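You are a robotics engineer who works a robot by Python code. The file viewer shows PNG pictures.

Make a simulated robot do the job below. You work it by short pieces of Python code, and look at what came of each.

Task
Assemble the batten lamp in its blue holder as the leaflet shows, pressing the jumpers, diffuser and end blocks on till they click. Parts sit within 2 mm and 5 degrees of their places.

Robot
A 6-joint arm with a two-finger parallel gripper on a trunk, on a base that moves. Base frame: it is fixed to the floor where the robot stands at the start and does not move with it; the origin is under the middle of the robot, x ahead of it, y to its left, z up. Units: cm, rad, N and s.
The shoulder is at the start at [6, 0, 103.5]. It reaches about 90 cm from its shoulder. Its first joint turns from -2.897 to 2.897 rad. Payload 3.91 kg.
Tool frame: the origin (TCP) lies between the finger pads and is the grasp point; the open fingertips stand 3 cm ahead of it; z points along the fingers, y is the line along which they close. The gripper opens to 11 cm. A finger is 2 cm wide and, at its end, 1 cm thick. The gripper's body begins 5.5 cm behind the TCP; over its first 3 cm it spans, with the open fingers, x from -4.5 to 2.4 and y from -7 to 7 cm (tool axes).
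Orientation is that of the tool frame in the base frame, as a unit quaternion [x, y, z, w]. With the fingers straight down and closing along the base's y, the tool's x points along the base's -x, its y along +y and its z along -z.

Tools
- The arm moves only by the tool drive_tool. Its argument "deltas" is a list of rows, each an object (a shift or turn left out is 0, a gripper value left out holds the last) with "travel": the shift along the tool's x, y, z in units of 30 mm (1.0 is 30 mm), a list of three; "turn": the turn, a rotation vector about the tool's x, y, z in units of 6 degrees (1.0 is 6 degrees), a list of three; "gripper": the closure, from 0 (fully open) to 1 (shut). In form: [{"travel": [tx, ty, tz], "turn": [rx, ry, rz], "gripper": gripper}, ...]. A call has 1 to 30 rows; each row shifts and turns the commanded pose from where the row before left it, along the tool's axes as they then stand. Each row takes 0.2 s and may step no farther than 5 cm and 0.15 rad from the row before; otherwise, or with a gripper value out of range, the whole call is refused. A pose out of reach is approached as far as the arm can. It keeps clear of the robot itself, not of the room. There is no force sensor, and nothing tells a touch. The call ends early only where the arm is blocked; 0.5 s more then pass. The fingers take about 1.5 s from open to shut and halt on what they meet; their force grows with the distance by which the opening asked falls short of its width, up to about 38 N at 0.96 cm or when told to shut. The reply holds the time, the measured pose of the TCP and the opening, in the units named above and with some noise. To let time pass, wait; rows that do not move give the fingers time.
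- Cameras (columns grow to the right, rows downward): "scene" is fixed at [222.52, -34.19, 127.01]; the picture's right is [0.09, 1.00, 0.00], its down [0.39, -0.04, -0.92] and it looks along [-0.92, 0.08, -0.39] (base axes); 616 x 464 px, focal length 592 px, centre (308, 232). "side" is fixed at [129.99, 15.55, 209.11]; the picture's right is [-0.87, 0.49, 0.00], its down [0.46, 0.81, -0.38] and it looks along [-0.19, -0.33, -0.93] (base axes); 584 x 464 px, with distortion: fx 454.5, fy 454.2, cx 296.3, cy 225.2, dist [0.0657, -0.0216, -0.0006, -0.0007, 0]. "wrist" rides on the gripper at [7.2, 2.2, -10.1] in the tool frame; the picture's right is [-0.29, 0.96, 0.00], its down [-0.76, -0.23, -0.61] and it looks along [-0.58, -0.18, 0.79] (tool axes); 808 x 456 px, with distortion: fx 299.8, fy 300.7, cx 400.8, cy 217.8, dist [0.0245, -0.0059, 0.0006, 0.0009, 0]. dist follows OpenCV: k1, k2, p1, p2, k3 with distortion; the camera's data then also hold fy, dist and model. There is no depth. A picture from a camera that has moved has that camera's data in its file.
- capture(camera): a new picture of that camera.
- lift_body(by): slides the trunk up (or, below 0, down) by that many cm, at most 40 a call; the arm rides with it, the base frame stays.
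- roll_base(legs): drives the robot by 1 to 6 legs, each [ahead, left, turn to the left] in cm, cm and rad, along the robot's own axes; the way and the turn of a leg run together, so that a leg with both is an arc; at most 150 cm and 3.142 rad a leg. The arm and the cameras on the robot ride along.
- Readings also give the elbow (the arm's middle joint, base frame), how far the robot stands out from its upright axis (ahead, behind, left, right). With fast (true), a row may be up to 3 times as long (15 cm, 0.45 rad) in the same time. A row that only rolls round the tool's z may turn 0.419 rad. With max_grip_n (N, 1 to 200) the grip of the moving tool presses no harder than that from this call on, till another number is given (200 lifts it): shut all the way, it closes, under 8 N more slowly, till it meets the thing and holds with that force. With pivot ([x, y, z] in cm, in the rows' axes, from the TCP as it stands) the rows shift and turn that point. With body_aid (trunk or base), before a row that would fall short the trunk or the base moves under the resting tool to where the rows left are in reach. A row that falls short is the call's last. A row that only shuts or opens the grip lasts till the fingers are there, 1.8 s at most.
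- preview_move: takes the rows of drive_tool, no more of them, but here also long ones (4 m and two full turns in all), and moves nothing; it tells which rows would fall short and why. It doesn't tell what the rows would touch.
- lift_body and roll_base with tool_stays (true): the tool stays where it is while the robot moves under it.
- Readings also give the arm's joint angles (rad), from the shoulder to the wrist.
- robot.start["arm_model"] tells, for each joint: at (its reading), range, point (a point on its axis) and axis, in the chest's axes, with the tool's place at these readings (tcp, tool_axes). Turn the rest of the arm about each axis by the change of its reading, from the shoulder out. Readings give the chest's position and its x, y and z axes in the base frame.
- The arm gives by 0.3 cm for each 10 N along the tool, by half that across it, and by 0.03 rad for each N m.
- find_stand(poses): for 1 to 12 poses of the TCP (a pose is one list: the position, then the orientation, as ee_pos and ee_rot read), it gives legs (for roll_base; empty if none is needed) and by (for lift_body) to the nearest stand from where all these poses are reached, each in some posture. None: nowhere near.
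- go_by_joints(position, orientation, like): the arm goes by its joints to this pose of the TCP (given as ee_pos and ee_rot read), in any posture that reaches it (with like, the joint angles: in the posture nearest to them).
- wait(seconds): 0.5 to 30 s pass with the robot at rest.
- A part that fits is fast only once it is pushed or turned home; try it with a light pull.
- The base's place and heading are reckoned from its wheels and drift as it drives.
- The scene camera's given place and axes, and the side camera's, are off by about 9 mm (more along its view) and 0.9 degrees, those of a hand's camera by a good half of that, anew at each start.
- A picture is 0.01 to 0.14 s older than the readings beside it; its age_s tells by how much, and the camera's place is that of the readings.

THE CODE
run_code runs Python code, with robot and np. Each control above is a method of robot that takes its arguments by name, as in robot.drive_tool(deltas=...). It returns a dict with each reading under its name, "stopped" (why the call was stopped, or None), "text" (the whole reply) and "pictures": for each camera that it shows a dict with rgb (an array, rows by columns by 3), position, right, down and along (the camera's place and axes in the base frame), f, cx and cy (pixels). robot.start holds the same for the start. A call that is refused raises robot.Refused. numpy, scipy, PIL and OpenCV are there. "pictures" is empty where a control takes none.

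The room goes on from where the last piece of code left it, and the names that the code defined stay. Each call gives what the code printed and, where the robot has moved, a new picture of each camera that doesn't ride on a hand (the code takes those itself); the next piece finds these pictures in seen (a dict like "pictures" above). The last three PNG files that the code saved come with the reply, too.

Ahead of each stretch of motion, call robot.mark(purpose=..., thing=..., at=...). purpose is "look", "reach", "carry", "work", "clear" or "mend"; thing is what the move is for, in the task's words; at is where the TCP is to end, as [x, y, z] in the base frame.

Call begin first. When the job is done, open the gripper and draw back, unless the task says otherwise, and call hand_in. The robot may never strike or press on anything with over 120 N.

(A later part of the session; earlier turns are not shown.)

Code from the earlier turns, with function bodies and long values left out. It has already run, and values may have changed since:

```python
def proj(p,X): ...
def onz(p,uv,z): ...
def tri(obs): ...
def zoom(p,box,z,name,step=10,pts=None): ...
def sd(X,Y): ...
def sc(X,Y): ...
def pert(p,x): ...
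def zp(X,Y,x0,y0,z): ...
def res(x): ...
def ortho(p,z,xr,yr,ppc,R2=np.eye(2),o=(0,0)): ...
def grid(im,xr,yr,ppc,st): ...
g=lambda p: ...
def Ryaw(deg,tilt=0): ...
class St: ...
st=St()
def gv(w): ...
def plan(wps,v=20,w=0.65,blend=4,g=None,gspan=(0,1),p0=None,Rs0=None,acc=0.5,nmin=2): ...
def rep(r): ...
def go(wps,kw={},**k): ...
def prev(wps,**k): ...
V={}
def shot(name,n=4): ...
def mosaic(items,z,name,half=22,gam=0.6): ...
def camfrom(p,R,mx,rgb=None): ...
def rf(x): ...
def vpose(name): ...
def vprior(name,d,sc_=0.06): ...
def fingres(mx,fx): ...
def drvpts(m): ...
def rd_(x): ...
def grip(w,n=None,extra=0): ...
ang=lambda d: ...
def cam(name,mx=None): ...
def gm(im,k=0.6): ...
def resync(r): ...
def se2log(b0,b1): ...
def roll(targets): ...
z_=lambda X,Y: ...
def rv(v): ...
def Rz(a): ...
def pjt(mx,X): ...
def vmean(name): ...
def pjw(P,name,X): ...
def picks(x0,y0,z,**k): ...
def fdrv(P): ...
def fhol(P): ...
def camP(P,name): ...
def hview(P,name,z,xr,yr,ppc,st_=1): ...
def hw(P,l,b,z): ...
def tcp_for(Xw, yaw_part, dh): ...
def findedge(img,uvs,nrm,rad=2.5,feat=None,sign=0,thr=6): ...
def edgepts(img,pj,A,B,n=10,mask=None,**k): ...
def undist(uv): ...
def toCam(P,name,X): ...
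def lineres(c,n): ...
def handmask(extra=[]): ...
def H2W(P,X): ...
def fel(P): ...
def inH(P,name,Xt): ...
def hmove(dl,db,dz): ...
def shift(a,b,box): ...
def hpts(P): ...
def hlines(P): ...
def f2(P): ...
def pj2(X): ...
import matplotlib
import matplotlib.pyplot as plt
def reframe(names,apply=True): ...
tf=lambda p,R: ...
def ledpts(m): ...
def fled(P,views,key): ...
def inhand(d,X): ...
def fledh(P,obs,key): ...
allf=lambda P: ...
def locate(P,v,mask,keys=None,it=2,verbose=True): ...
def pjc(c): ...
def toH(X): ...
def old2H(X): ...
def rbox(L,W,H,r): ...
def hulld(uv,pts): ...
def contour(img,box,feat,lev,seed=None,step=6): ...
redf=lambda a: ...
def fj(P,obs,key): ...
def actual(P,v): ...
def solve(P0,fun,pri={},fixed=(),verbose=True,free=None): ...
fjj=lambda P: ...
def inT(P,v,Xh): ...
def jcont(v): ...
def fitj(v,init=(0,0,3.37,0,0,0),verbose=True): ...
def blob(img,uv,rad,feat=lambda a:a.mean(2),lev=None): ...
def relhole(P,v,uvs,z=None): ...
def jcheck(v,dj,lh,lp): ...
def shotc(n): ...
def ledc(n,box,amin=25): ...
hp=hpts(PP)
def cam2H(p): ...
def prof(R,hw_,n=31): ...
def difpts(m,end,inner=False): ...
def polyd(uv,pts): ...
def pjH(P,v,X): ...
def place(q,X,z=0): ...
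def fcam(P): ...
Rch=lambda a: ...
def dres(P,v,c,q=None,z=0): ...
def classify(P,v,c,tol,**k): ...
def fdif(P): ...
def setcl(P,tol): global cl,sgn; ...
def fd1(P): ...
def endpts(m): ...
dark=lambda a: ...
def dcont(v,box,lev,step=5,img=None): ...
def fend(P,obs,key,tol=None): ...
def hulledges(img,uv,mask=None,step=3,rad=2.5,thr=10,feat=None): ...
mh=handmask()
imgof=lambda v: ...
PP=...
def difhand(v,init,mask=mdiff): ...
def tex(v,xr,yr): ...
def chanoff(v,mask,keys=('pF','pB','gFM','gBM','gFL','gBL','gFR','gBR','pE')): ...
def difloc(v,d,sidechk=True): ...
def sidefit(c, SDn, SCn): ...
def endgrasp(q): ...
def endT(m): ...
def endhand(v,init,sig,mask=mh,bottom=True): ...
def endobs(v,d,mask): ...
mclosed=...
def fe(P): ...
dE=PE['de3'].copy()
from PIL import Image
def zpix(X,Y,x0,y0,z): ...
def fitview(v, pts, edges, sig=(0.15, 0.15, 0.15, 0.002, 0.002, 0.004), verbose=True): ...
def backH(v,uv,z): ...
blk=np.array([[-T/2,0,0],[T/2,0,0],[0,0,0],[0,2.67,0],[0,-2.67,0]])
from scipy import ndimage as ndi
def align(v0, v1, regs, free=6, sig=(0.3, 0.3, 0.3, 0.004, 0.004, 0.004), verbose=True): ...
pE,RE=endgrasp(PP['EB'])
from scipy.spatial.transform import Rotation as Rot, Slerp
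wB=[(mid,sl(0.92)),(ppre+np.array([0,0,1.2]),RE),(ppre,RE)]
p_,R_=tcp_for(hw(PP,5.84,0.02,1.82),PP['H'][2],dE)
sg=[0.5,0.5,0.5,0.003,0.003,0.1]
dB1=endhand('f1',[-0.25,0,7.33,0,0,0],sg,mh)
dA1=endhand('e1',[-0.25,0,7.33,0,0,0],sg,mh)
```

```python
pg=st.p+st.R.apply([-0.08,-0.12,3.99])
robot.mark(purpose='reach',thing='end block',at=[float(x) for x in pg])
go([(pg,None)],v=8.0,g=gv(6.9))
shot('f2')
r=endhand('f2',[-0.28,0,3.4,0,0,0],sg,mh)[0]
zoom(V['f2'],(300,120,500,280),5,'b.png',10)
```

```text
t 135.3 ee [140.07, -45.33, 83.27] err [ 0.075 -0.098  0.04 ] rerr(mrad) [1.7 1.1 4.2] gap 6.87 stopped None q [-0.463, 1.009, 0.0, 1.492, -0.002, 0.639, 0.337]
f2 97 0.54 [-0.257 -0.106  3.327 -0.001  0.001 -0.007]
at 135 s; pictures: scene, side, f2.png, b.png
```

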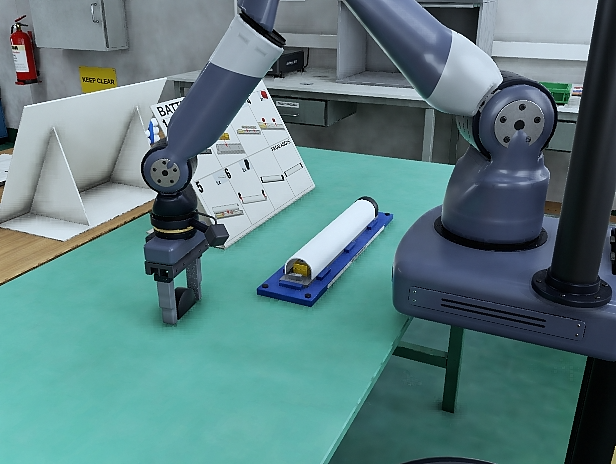

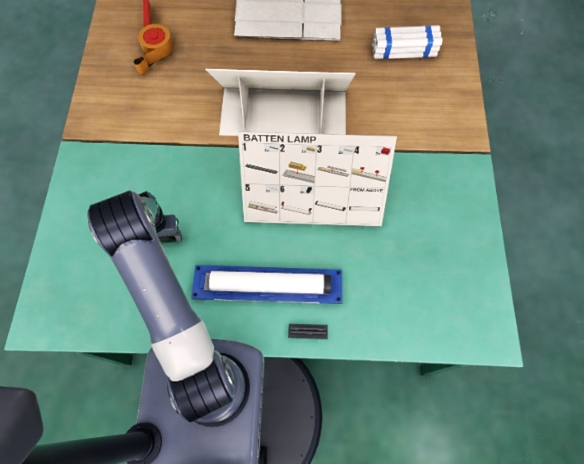

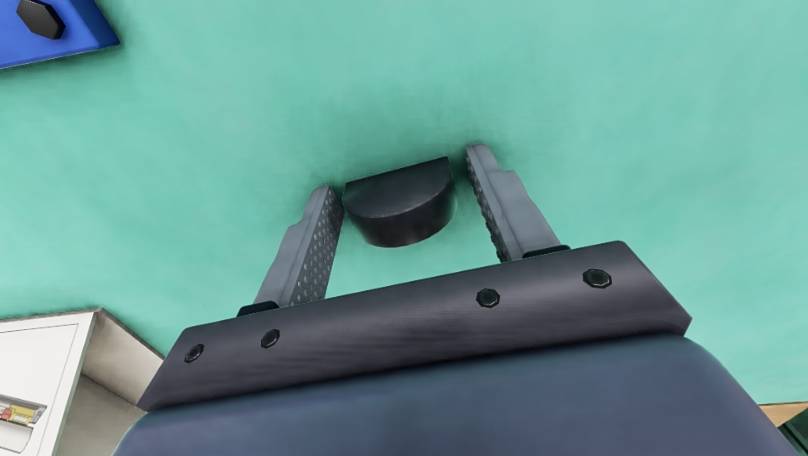

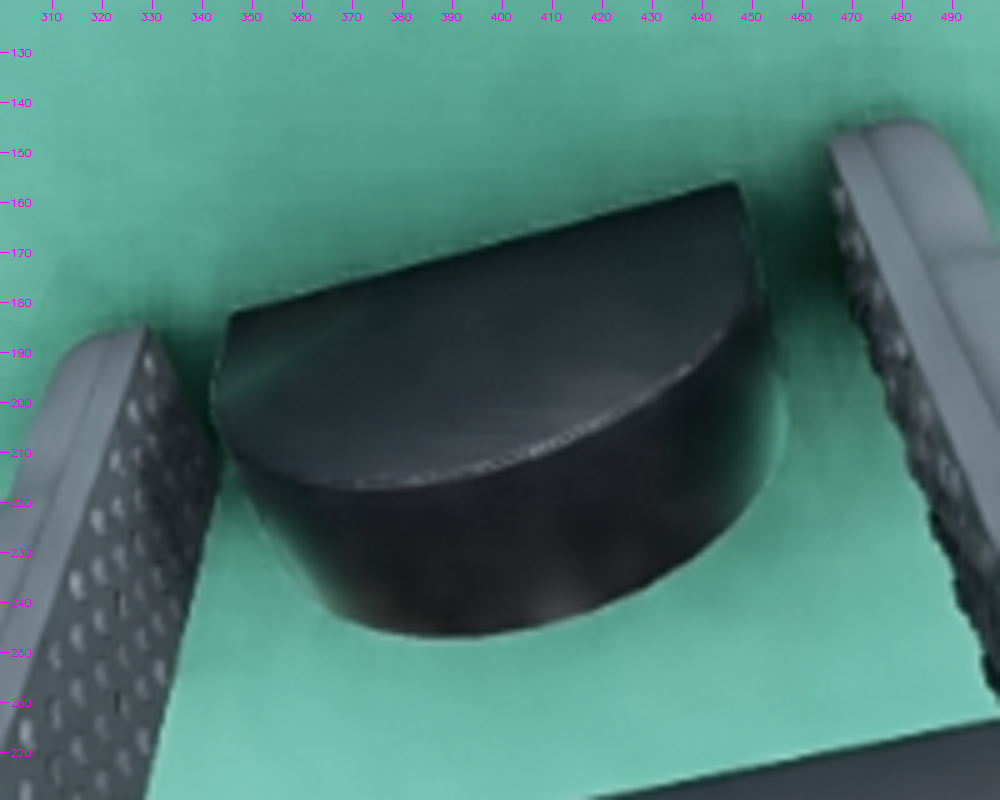

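```python
grip(0,38)
shot('f3')
dB=endhand('f3',[-0.22,0,3.3,0,0,0],sg,mclosed)[0]
print(dB,dE,shift('e3','f3',(355,160,445,245)))
zoom(V['f3'],(330,130,480,260),7,'b.png',10,pjt(PP['mx'],inhand(dB,endT(PP['me']))))
```

```text
t 136.5 ee [140.06, -45.27, 83.21] err [ 0.065 -0.038 -0.02 ] rerr(mrad) [-1.1  1.7  4.2] gap 5.29 stopped None q [-0.463, 1.007, 0.0, 1.494, -0.003, 0.637, 0.339]
f3 65 0.14 [-0.261 -0.04   3.379  0.     0.001 -0.007]
[-0.261 -0.04   3.379  0.     0.001 -0.007] [-0.179 -0.01   3.245  0.     0.     0.   ] (array([-2.79,  1.95]), 0.717)
at 137 s; pictures: scene, side, f3.png, b.png
```

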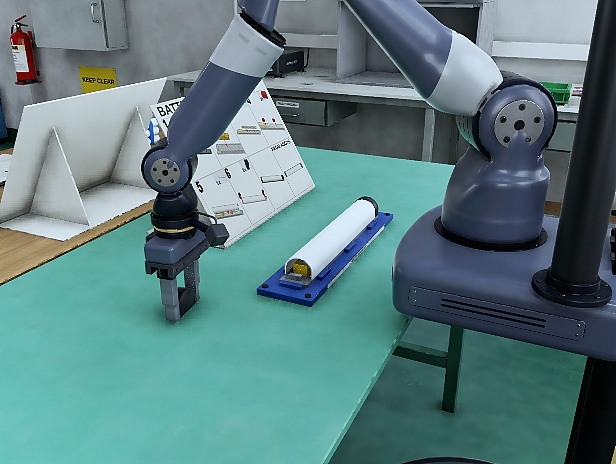

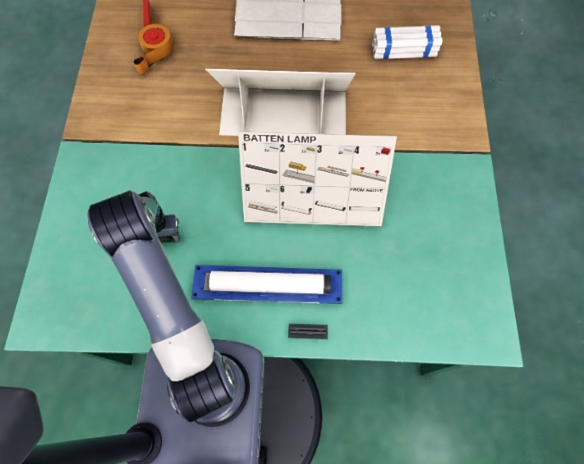

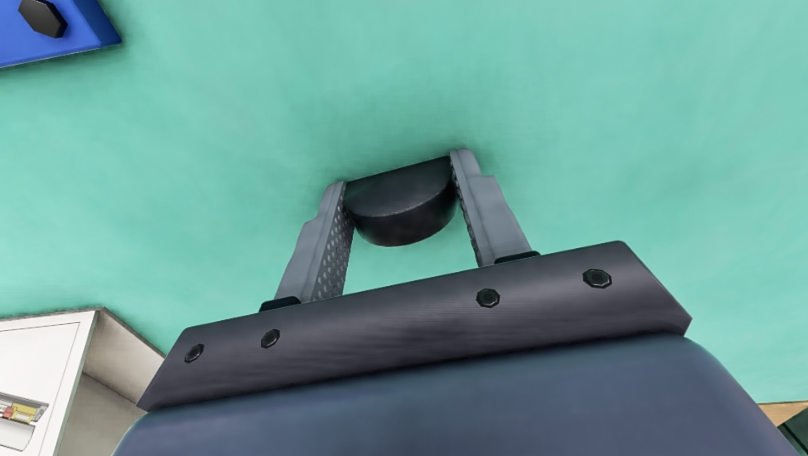

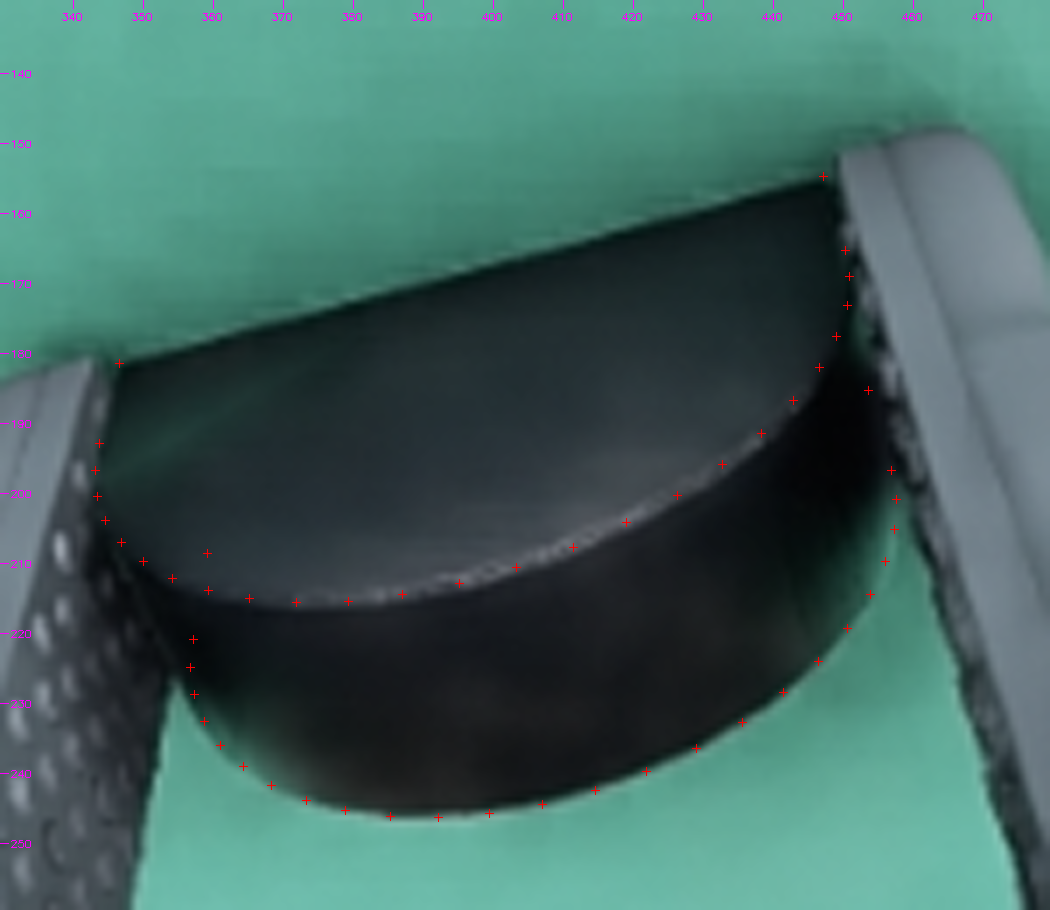

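```python
pS,RS=tcp_for(hw(PP,5.76,0.03,1.82),PP['H'][2],dB)
pS=pS-np.array([0.05,-0.08,0.08])
ph=pS+hmove(0.35,0,1.25)
sl=Slerp([0,1],Rot.concatenate([st.R,RS]))
w1=st.p+np.array([0,0,2.0])
w2=hw(PP,16.0,-7.0,8.0)
w3=hw(PP,10.5,-0.3,7.6)
wC=[(w1,None),(w2,sl(0.5)),(w3,RS),(ph,RS)]
print(toH(pS),toH(ph),(st.R.inv()*RS).as_rotvec())
prev(wC)
robot.mark(purpose='carry',thing='end block',at=[float(x) for x in pS])
go(wC,v=14.0)
shot('f4')
zoom(V['f4'],(260,20,500,260),4,'b.png')
```

```text
[[5.936 0.034 5.119]] [[6.286 0.034 6.369]] [0.    0.    1.692]
18 every row is in reach
t 141.3 ee [135.3, -27.57, 86.14] err [ 0.029 -0.252 -0.119] rerr(mrad) [0.  0.  3.2] gap 5.29 stopped None q [-0.253, 0.738, 0.0, 2.079, 0.0, 0.325, 1.817]
at 141 s; pictures: scene, side, f4.png, b.png
```

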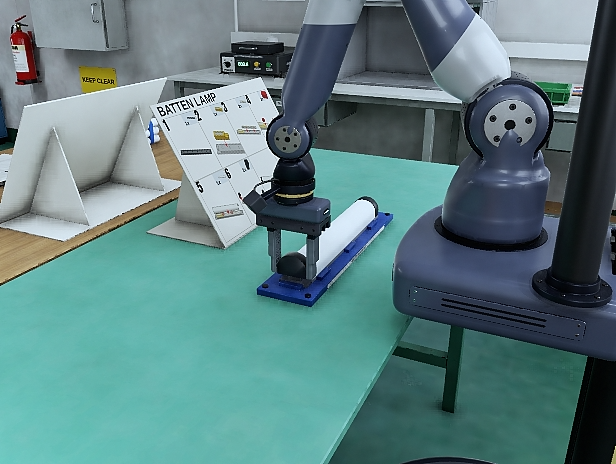

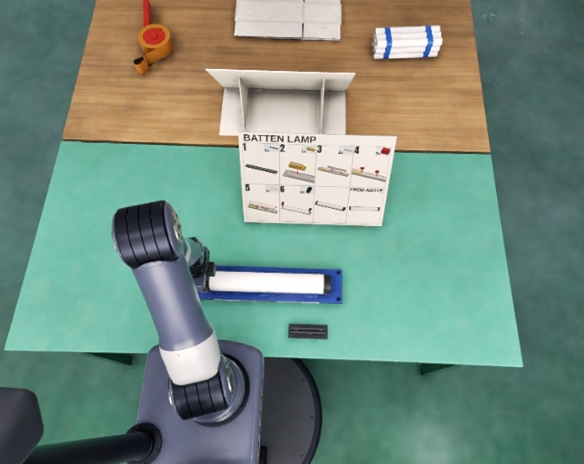

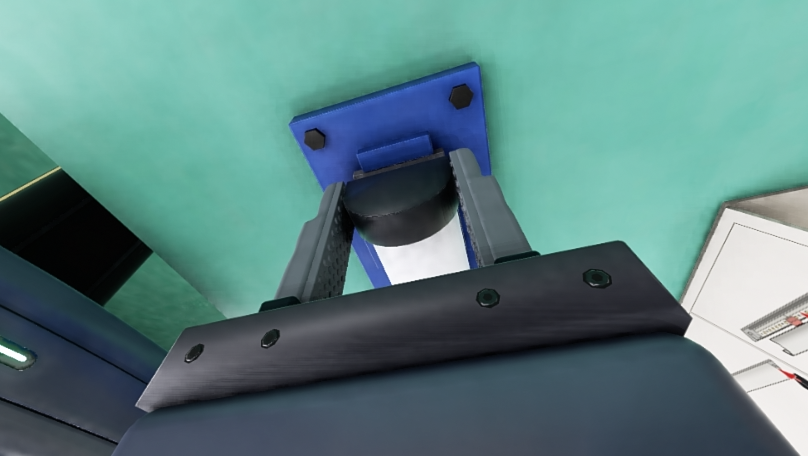

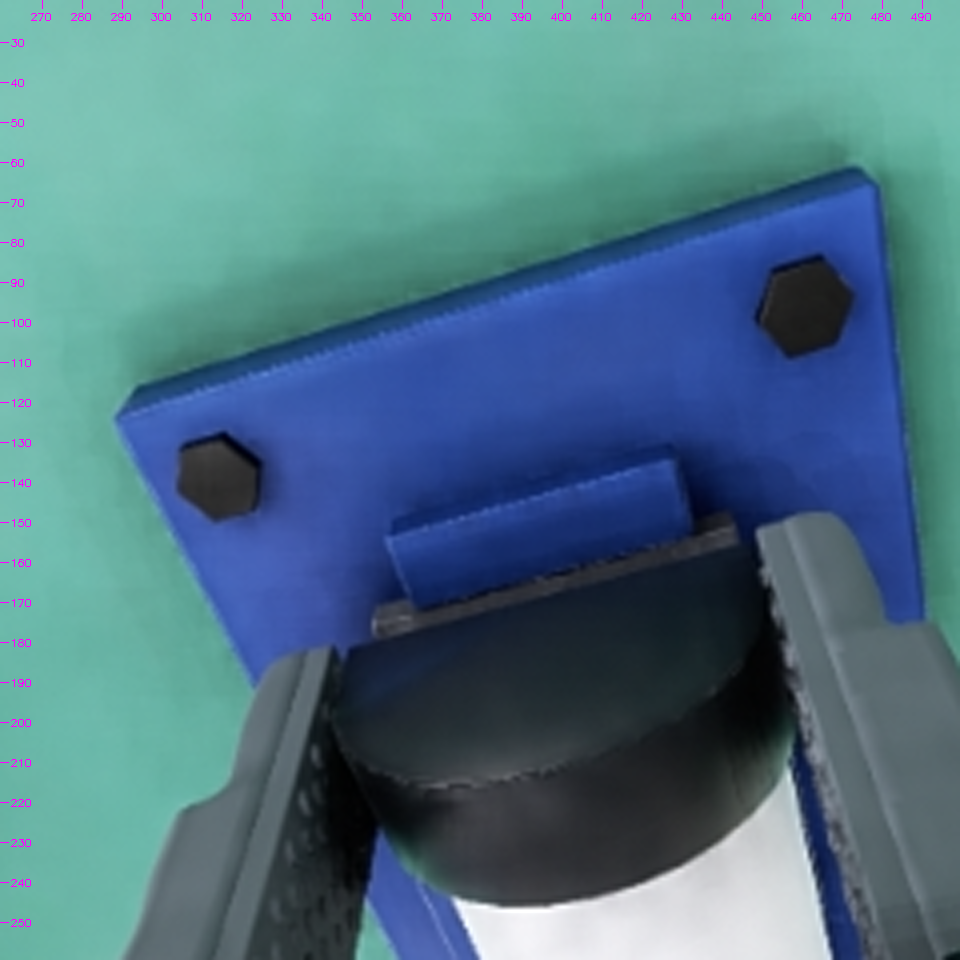

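```python
PP['v_f4']=np.zeros(6)
XL=np.array([hp[k] for k in ['scr','scrm','pc','pcm']],float)
obsL=np.array([zp(a,b,260,20,4) for a,b in [(219,479),(806,308),(115,419),(879,187)]])
fitview('f4',[(XL[i],obsL[i]) for i in range(4)],[],sig=(0.2,0.2,0.2,0.002,0.002,0.005))
print(inH(PP,'f4',inhand(dB,blk)))
zoom(V['f4'],(340,115,460,195),10,'b.png',10)
im=np.array(Image.open('b.png').convert('RGB')); Image.fromarray((255*(im/255.)**0.6).astype('u1')).save('b.png')
```

```text
pt [9.24 3.93 1.37] [0.47 0.11]
pt [ 9.24 -3.91  1.37] [-0.26  0.39]
pt [10.29  5.02  1.09] [-0.42 -0.08]
pt [10.29 -5.01  1.09] [ 0.18 -0.45]
v [ 0.213 -0.141  0.106 -0.    -0.     0.001]
[[ 5.427  0.017  3.068]
 [ 7.253  0.024  3.065]
 [ 6.34   0.02   3.066]
 [ 6.33   2.69   3.067]
 [ 6.35  -2.65   3.066]]
at 141 s; pictures: b.png
```

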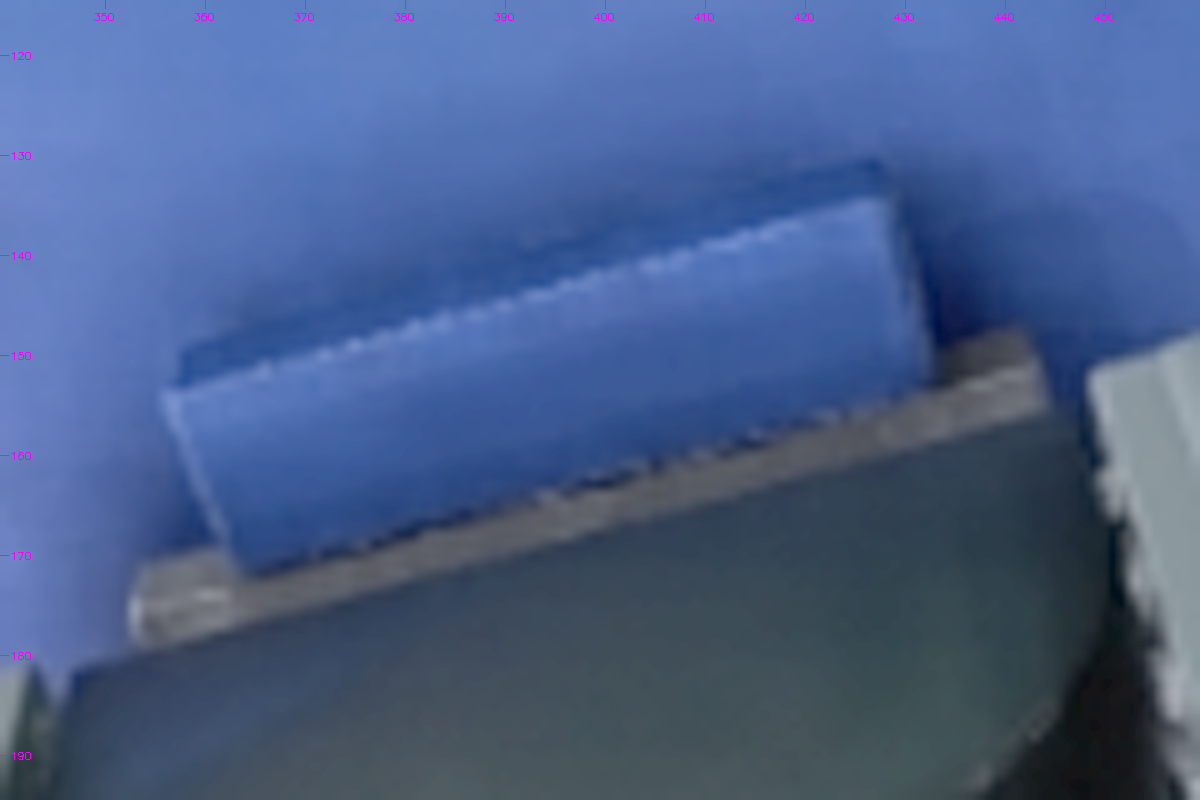

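```python
for nm,(a,b),z in [('ch front',(128,612),1.82),('ch back',(1040,364),1.82),('chb front',(140,566),1.09),('chb back',(1026,328),1.09),('side front',(140,652),1.82),('side back',(1052,410),1.82),('lug in front',(243,574),1.82),('lug in back',(932,380),1.82),('lug out fr',(163,394),1.82),('lug out bk',(886,197),1.82),('lugb',(180,348),1.09),('lugf',(878,158),1.09)]:
    print(nm,backH('f4',zp(a,b,340,115,10),z))
for (a,b) in [(140,652),(1052,410)]: print('blk edge',backH('f4',zp(a,b,340,115,10),3.066))
# profile across the channel end along l, both ends
import matplotlib; matplotlib.use('Agg'); import matplotlib.pyplot as plt
def prof(v,ls,bs,z):
    out=[]
    for b in bs:
        uv=pjH(PP,v,np.c_[ls,np.full(len(ls),b),np.full(len(ls),z)])
        out.append(np.stack([ndi.map_coordinates(V[v]['rgb'][...,c].astype('f4'),[uv[:,1],uv[:,0]],order=3) for c in range(3)],1))
    return np.mean(out,0)
fig,ax=plt.subplots(3,2,figsize=(14,11))
for j,(v,ls) in enumerate([('f4',np.linspace(6.2,8.3,106)),('e5',np.linspace(-28.55,-30.65,106))]):
    for i,bs in enumerate([np.linspace(2.15,2.45,7),np.linspace(-1.5,1.5,31),np.linspace(-2.45,-2.15,7)]):
        pr=prof(v,ls,bs,1.82)
        for c,col in enumerate('rgb'): ax[i,j].plot(ls,pr[:,c],col)
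        ax[i,j].grid(); ax[i,j].set_xlim(ls[0],ls[-1])
plt.tight_layout(); plt.savefig('a.png',dpi=80)
```

```text
ch front [6.85  2.681]
ch back [ 6.893 -2.549]
chb front [6.75  2.736]
chb back [ 6.763 -2.536]
side front [6.589 2.711]
side back [ 6.612 -2.561]
lug in front [6.896 1.976]
lug in back [ 6.965 -1.975]
lug out fr [8.04 2.01]
lug out bk [ 8.028 -1.96 ]
lugb [7.965 2.021]
lugf [ 7.943 -1.959]
blk edge [7.236 2.307]
blk edge [ 7.256 -2.523]
Traceback (most recent call last):
  File "code115", line 5, in <module>
    import matplotlib; matplotlib.use('Agg'); import matplotlib.pyplot as plt
    ^^^^^^^^^^^^^^^^^
ModuleNotFoundError: No module named 'matplotlib'
at 141 s; pictures: none, as the robot has not moved
```

```python
p1=st.p+hmove(-0.43,0.03,-0.22)
go([(p1,None)],v=3.0)
shot('f5')
regsL=[(8.5,10.0,3.2,4.7,1.37),(8.5,10.0,-4.7,-3.2,1.37),(7.2,8.7,4.7,5.3,1.09),(7.2,8.7,-5.3,-4.7,1.09),(10.05,10.4,-5.2,5.2,1.09)]
PP['v_f5']=PP['v_f4'].copy()
align('f4','f5',regsL)
print(inH(PP,'f5',inhand(dB,blk)))
zoom(V['f5'],(340,115,460,195),10,'b.png',10)
im=np.array(Image.open('b.png').convert('RGB')); Image.fromarray((255*(im/255.)**0.6).astype('u1')).save('b.png')
```

```text
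t 142.5 ee [135.02, -27.15, 86.09] err [ 0.099 -0.083  0.051] rerr(mrad) [0.  0.  3.2] gap 5.29 stopped None q [-0.239, 0.744, 0.0, 2.082, 0.0, 0.314, 1.803]
f5 [ 0.213 -0.148  0.089 -0.003  0.003  0.002] 3.252141520048373
[[ 4.97   0.076  2.855]
 [ 6.796  0.084  2.851]
 [ 5.883  0.08   2.853]
 [ 5.871  2.75   2.843]
 [ 5.895 -2.59   2.862]]
at 142 s; pictures: scene, side, f5.png, b.png
```

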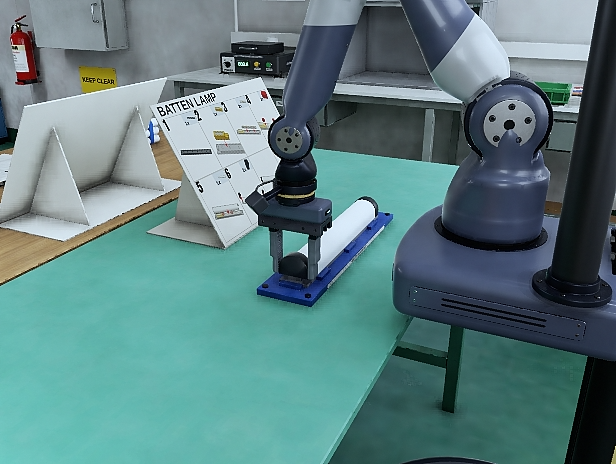

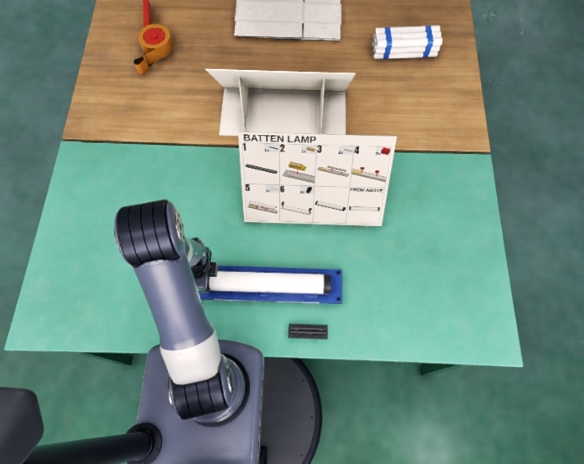

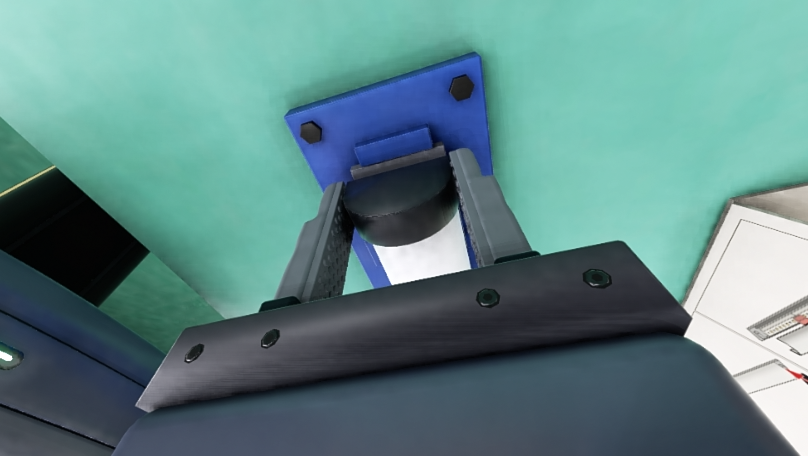

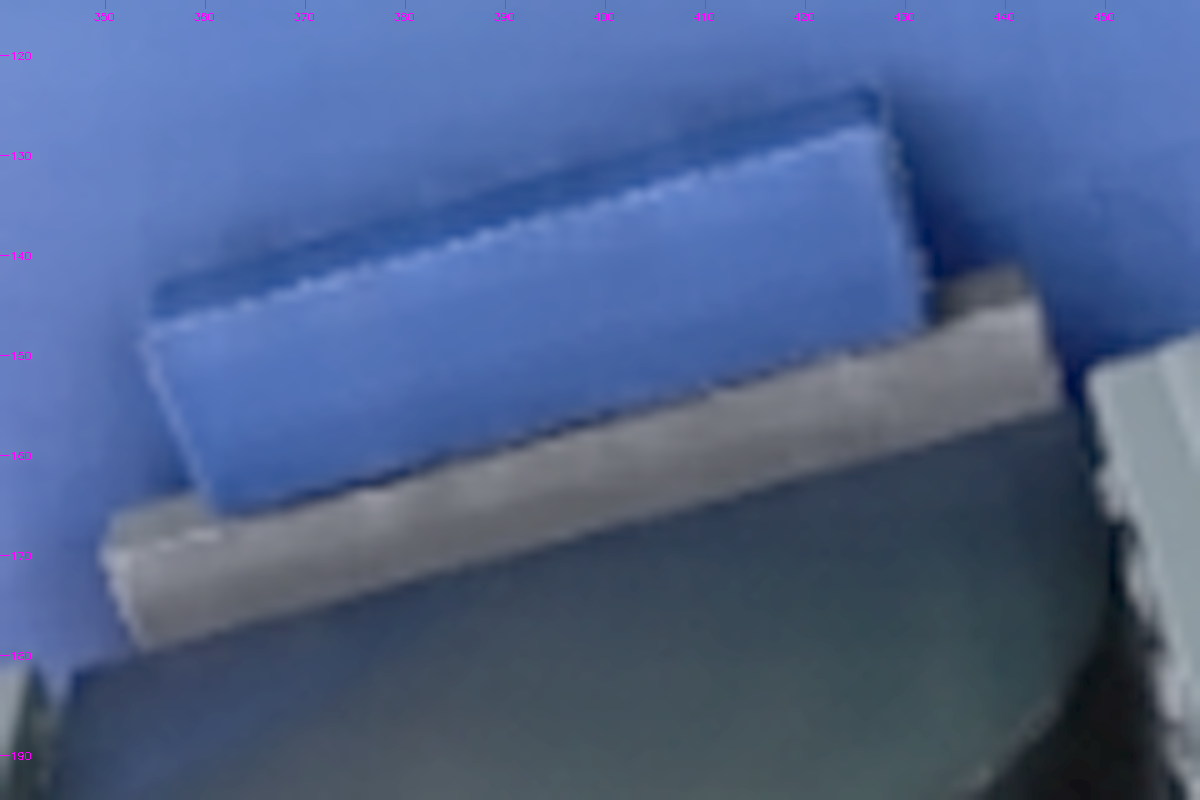

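```python
p2=st.p+hmove(-0.02,0.0,-0.15)
zseatB=st.p[2]-0.98
p3=np.r_[p2[:2],zseatB-1.1]
robot.mark(purpose='work',thing='end block',at=[float(p3[0]),float(p3[1]),float(zseatB)])
go([(p2,None),(p3,None)],v=2.0,blend=0.1)
shotc('f6')
print(zseatB,V['f6']['read']['ee_pos'])
PP['v_f6']=np.array([0.15,-0.1,0.1,0,0,0])
align('f4','f6',regsL)
print(inH(PP,'f6',inhand(dB,blk)),shift('f5','f6',(350,200,455,250)))
zoom(V['f6'],(340,115,460,195),10,'b.png',10)
im=np.array(Image.open('b.png').convert('RGB')); Image.fromarray((255*(im/255.)**0.6).astype('u1')).save('b.png')
```

```text
t 144.2 ee [134.97, -27.17, 85.03] err [ 0.066 -0.114  1.071] rerr(mrad) [0.5 1.9 3.2] gap 5.29 stopped None q [-0.239, 0.782, 0.0, 2.073, -0.002, 0.288, 1.805]
85.05869291544786 [134.97, -27.17, 85.03]
f6 [ 0.189 -0.11   0.018 -0.008 -0.006  0.003] 3.4672642740453963
[[ 4.951  0.083  1.823]
 [ 6.776  0.093  1.837]
 [ 5.864  0.088  1.83 ]
 [ 5.85   2.758  1.821]
 [ 5.878 -2.582  1.839]] (array([0.29, 0.23]), 0.974)
at 144 s; pictures: scene, side, f6.png, b.png
```

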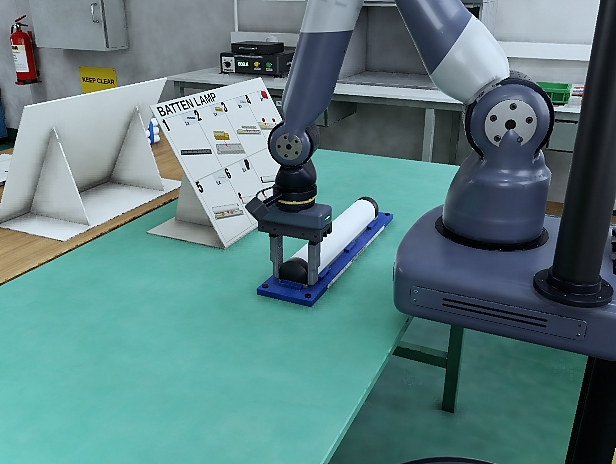

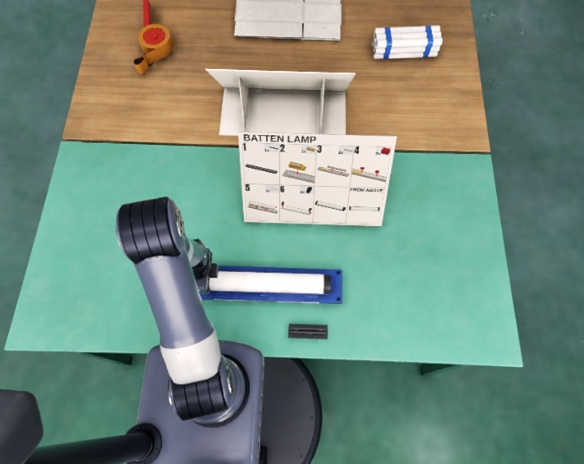

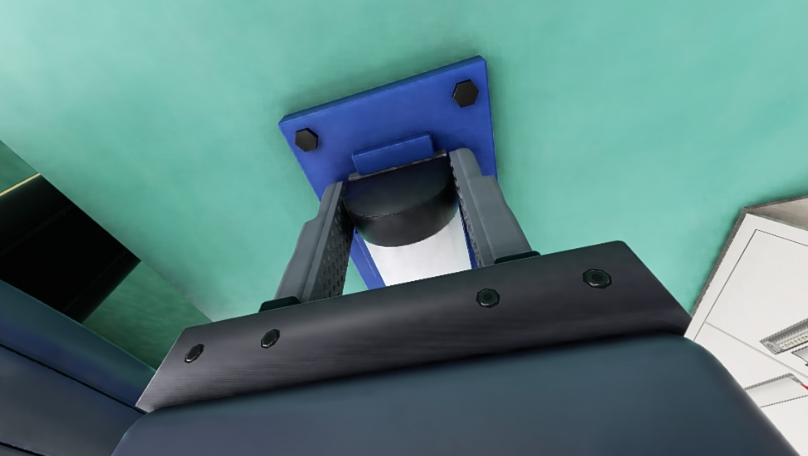

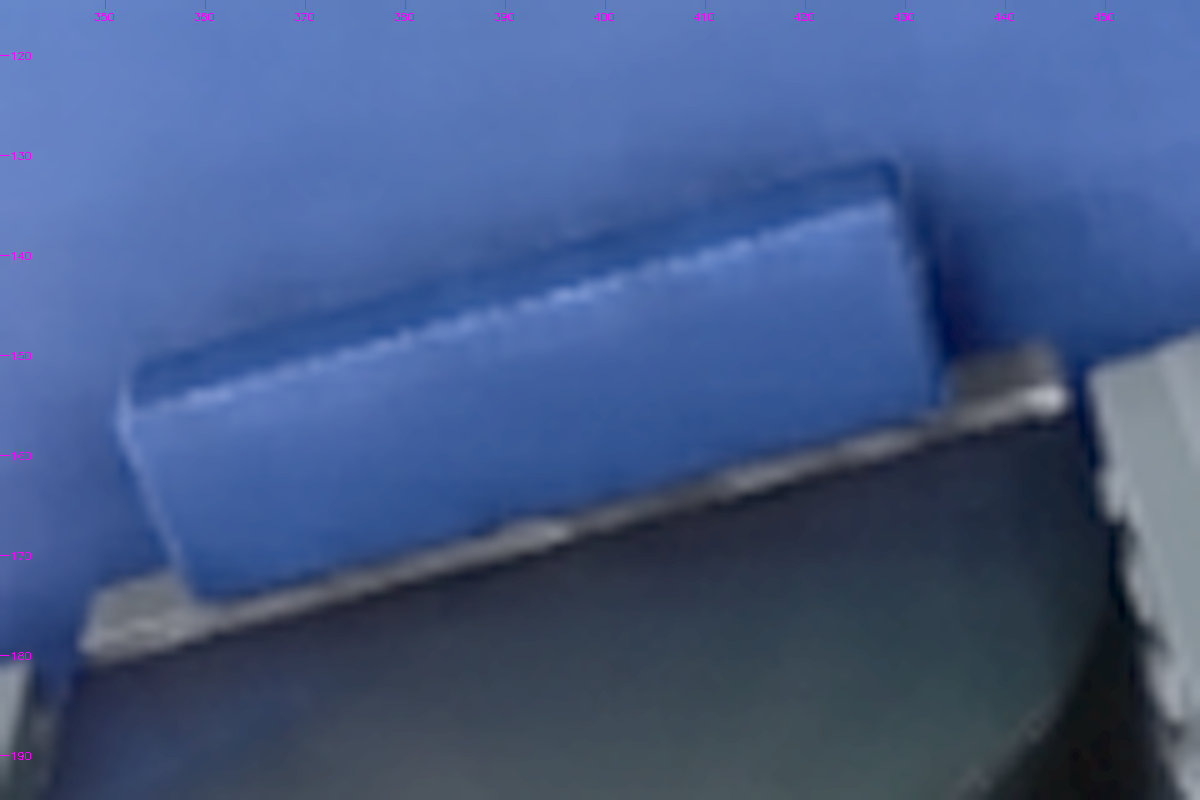

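```python
zB=85.04
go([(np.r_[st.p[:2],zB+0.38],None)],v=2.0)
shotc('f7')
PP['v_f7']=PP['v_f6'].copy()
align('f4','f7',regsL)
print(inH(PP,'f7',inhand(dB,blk))[2], shift('f6','f7',(350,200,455,250)))
zoom(V['f7'],(340,115,460,195),10,'b.png',10)
im=np.array(Image.open('b.png').convert('RGB')); Image.fromarray((255*(im/255.)**0.6).astype('u1')).save('b.png')
```

```text
t 145.9 ee [134.94, -27.13, 85.2] err [ 0.036 -0.074 -0.22 ] rerr(mrad) [-3.  -3.3  5.1] gap 5.29 stopped None q [-0.234, 0.768, 0.0, 2.079, 0.019, 0.291, 1.78]
f7 [ 0.165 -0.176  0.052 -0.012 -0.013  0.002] 3.3417779666978866
[5.889 0.024 2.041] (array([-0.15,  0.07]), 0.997)
at 146 s; pictures: scene, side, f7.png, b.png
```

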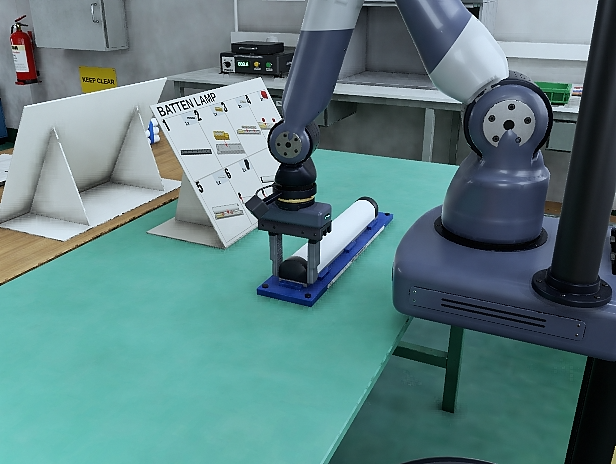

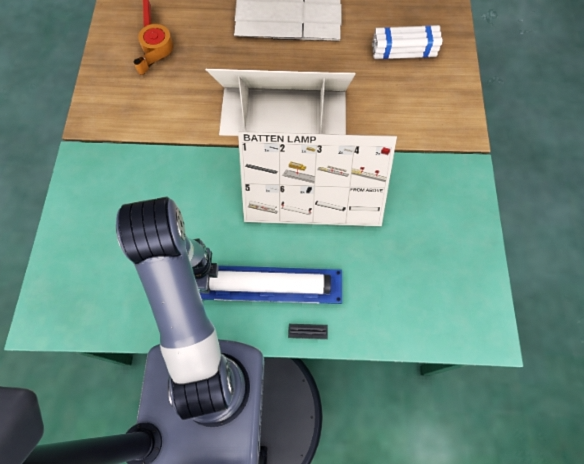

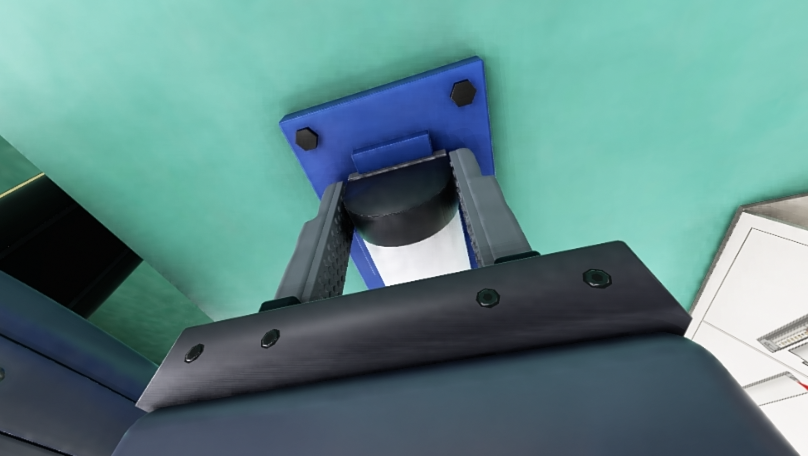

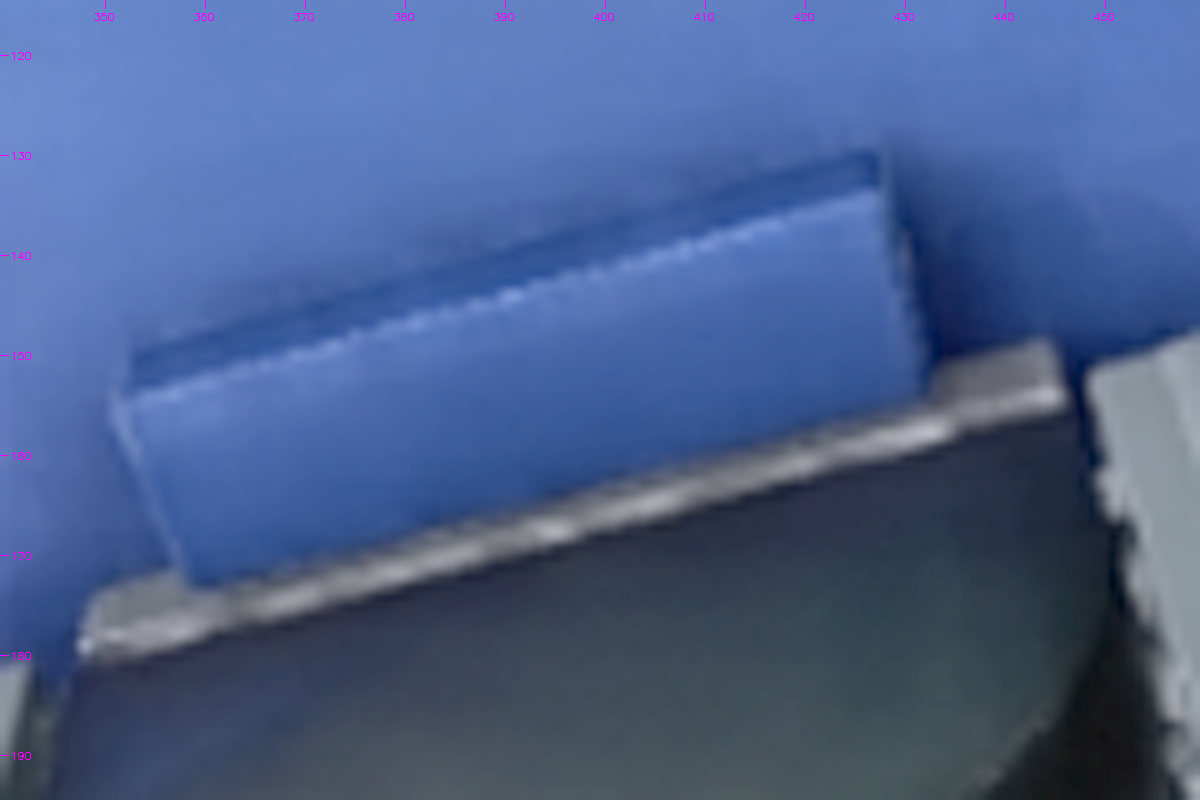

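```python
go([(np.r_[st.p[:2],zB-0.12],None)],v=2.0)
pu1=np.r_[st.p[:2],zB+5.0]
pup=np.r_[st.p[:2],zB+17.0]+hmove(3.0,-1.5,0)
prev([(pu1,None),(pup,None)])
robot.mark(purpose='clear',thing='end block',at=[float(x) for x in pup])
grip(7.3)
go([(pu1,None),(pup,None)],v=14.0,g=0.0)
shot('f8')
Image.fromarray(V['f8']['rgb']).resize((1616,912),Image.LANCZOS).save('a.png')
```

```text
t 146.7 ee [134.93, -27.27, 85.05] err [ 0.026 -0.214  0.13 ] rerr(mrad) [-1.9  0.5  5.1] gap 5.29 stopped None q [-0.237, 0.778, 0.0, 2.077, 0.003, 0.286, 1.798]
7 every row is in reach
t 147.5 ee [134.92, -27.24, 84.81] err [ 0.016 -0.184 -0.11 ] rerr(mrad) [-1.9  0.5  5.1] gap 7.31 stopped None q [-0.239, 0.785, 0.0, 2.075, 0.0, 0.279, 1.801]
t 149.7 ee [136.8, -30.03, 101.92] err [ 0.131 -0.122 -0.12 ] rerr(mrad) [-3.3  3.   2.6] gap 10.99 stopped None q [-0.319, 0.307, 0.0, 1.951, 0.0, 0.878, 1.883]
at 150 s; pictures: scene, side, f8.png, a.png
```

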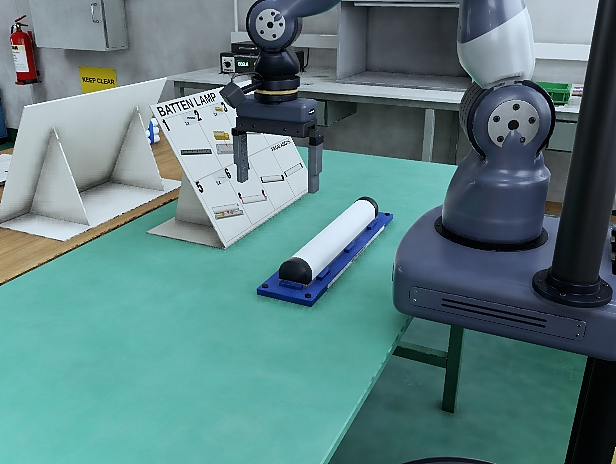

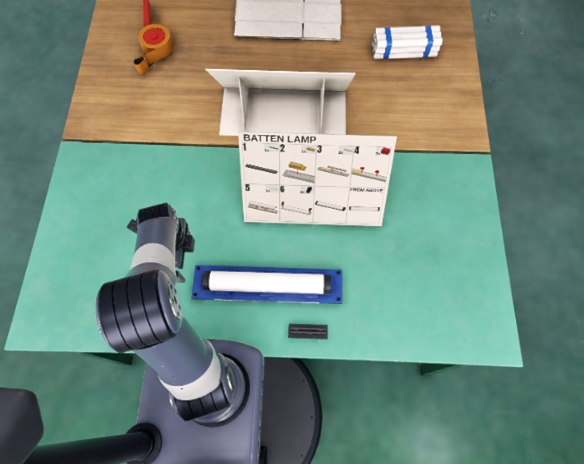

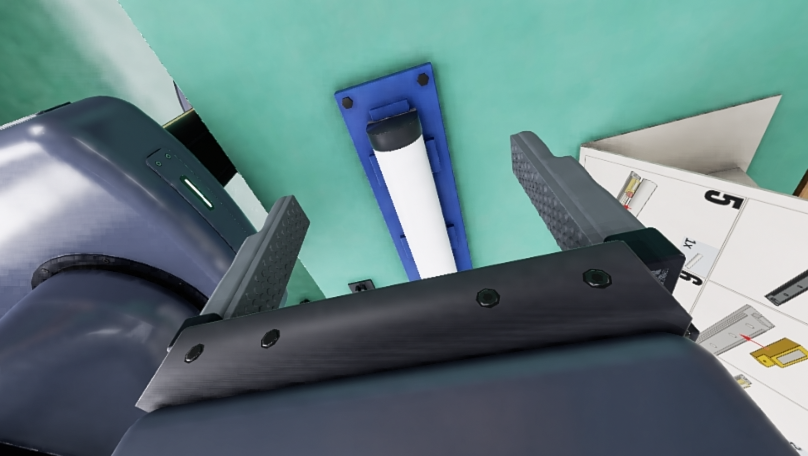

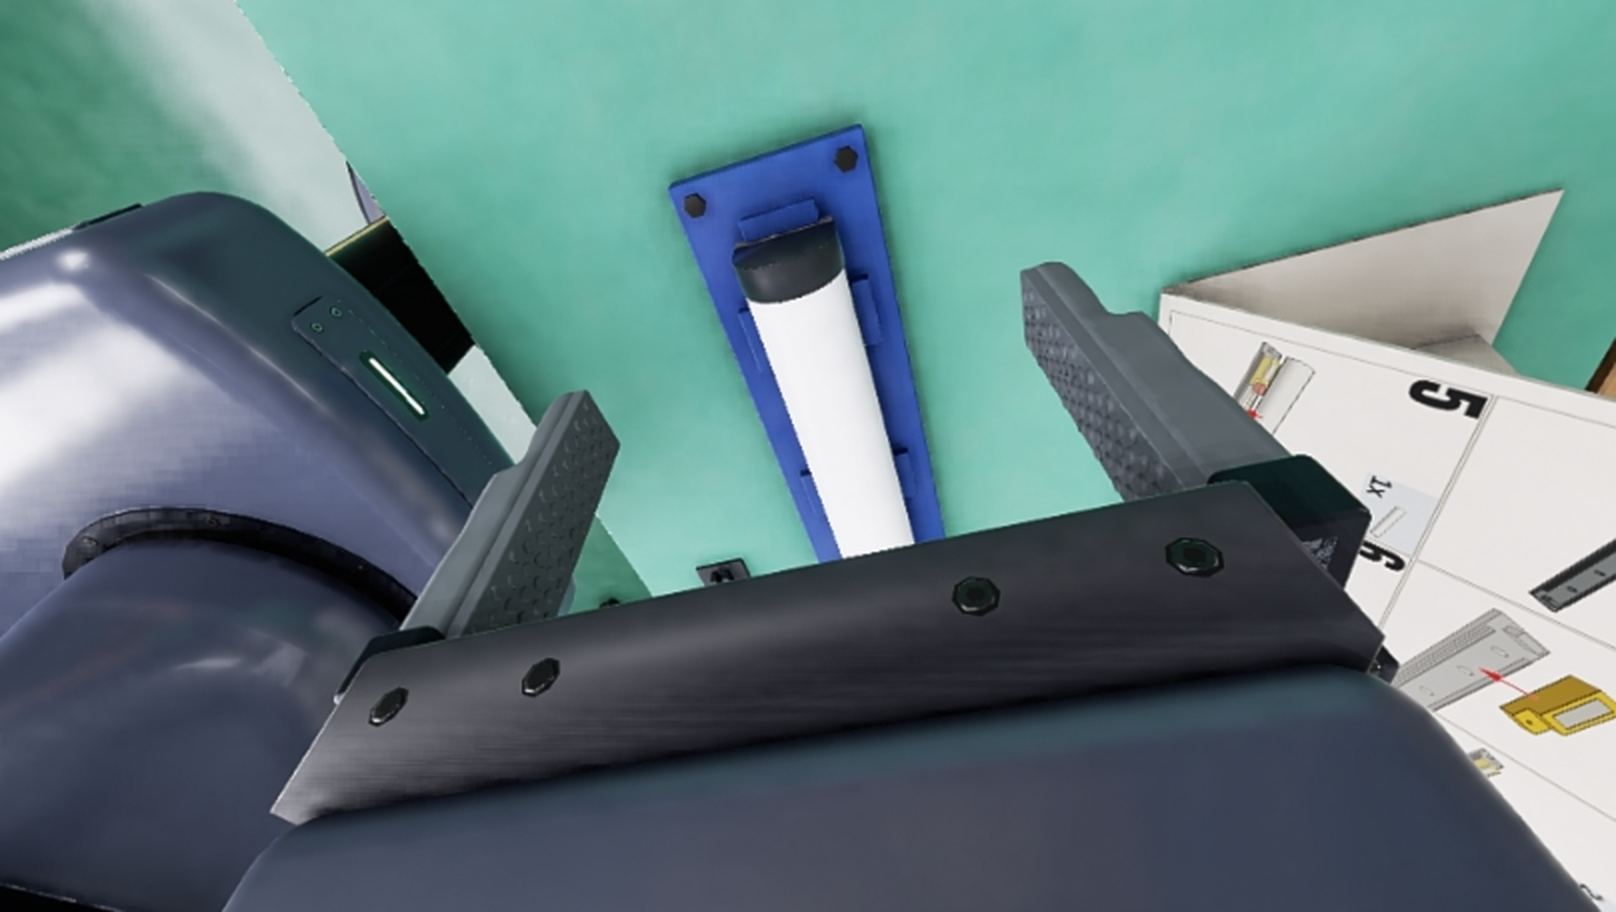

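```python
def avg(cam,n=6):
    return np.mean([robot.capture(camera=cam)['pictures'][cam]['rgb'].astype('f4') for _ in range(n)],0).astype('u1')
sc=avg('scene'); sd=avg('side')
Image.fromarray(sc[180:320,240:410]).resize((1190,980),Image.LANCZOS).save('a.png')
Image.fromarray(sd[125:350,180:410]).resize((1150,1125),Image.LANCZOS).save('b.png')
s0=robot.start['pictures']
top=np.concatenate([s0['scene']['rgb'],s0['side']['rgb']],1); bot=np.concatenate([sc,sd],1)
Image.fromarray(np.concatenate([top,bot],0)).save('c.png')
```

```text
at 150 s; pictures: a.png, b.png, c.png
```

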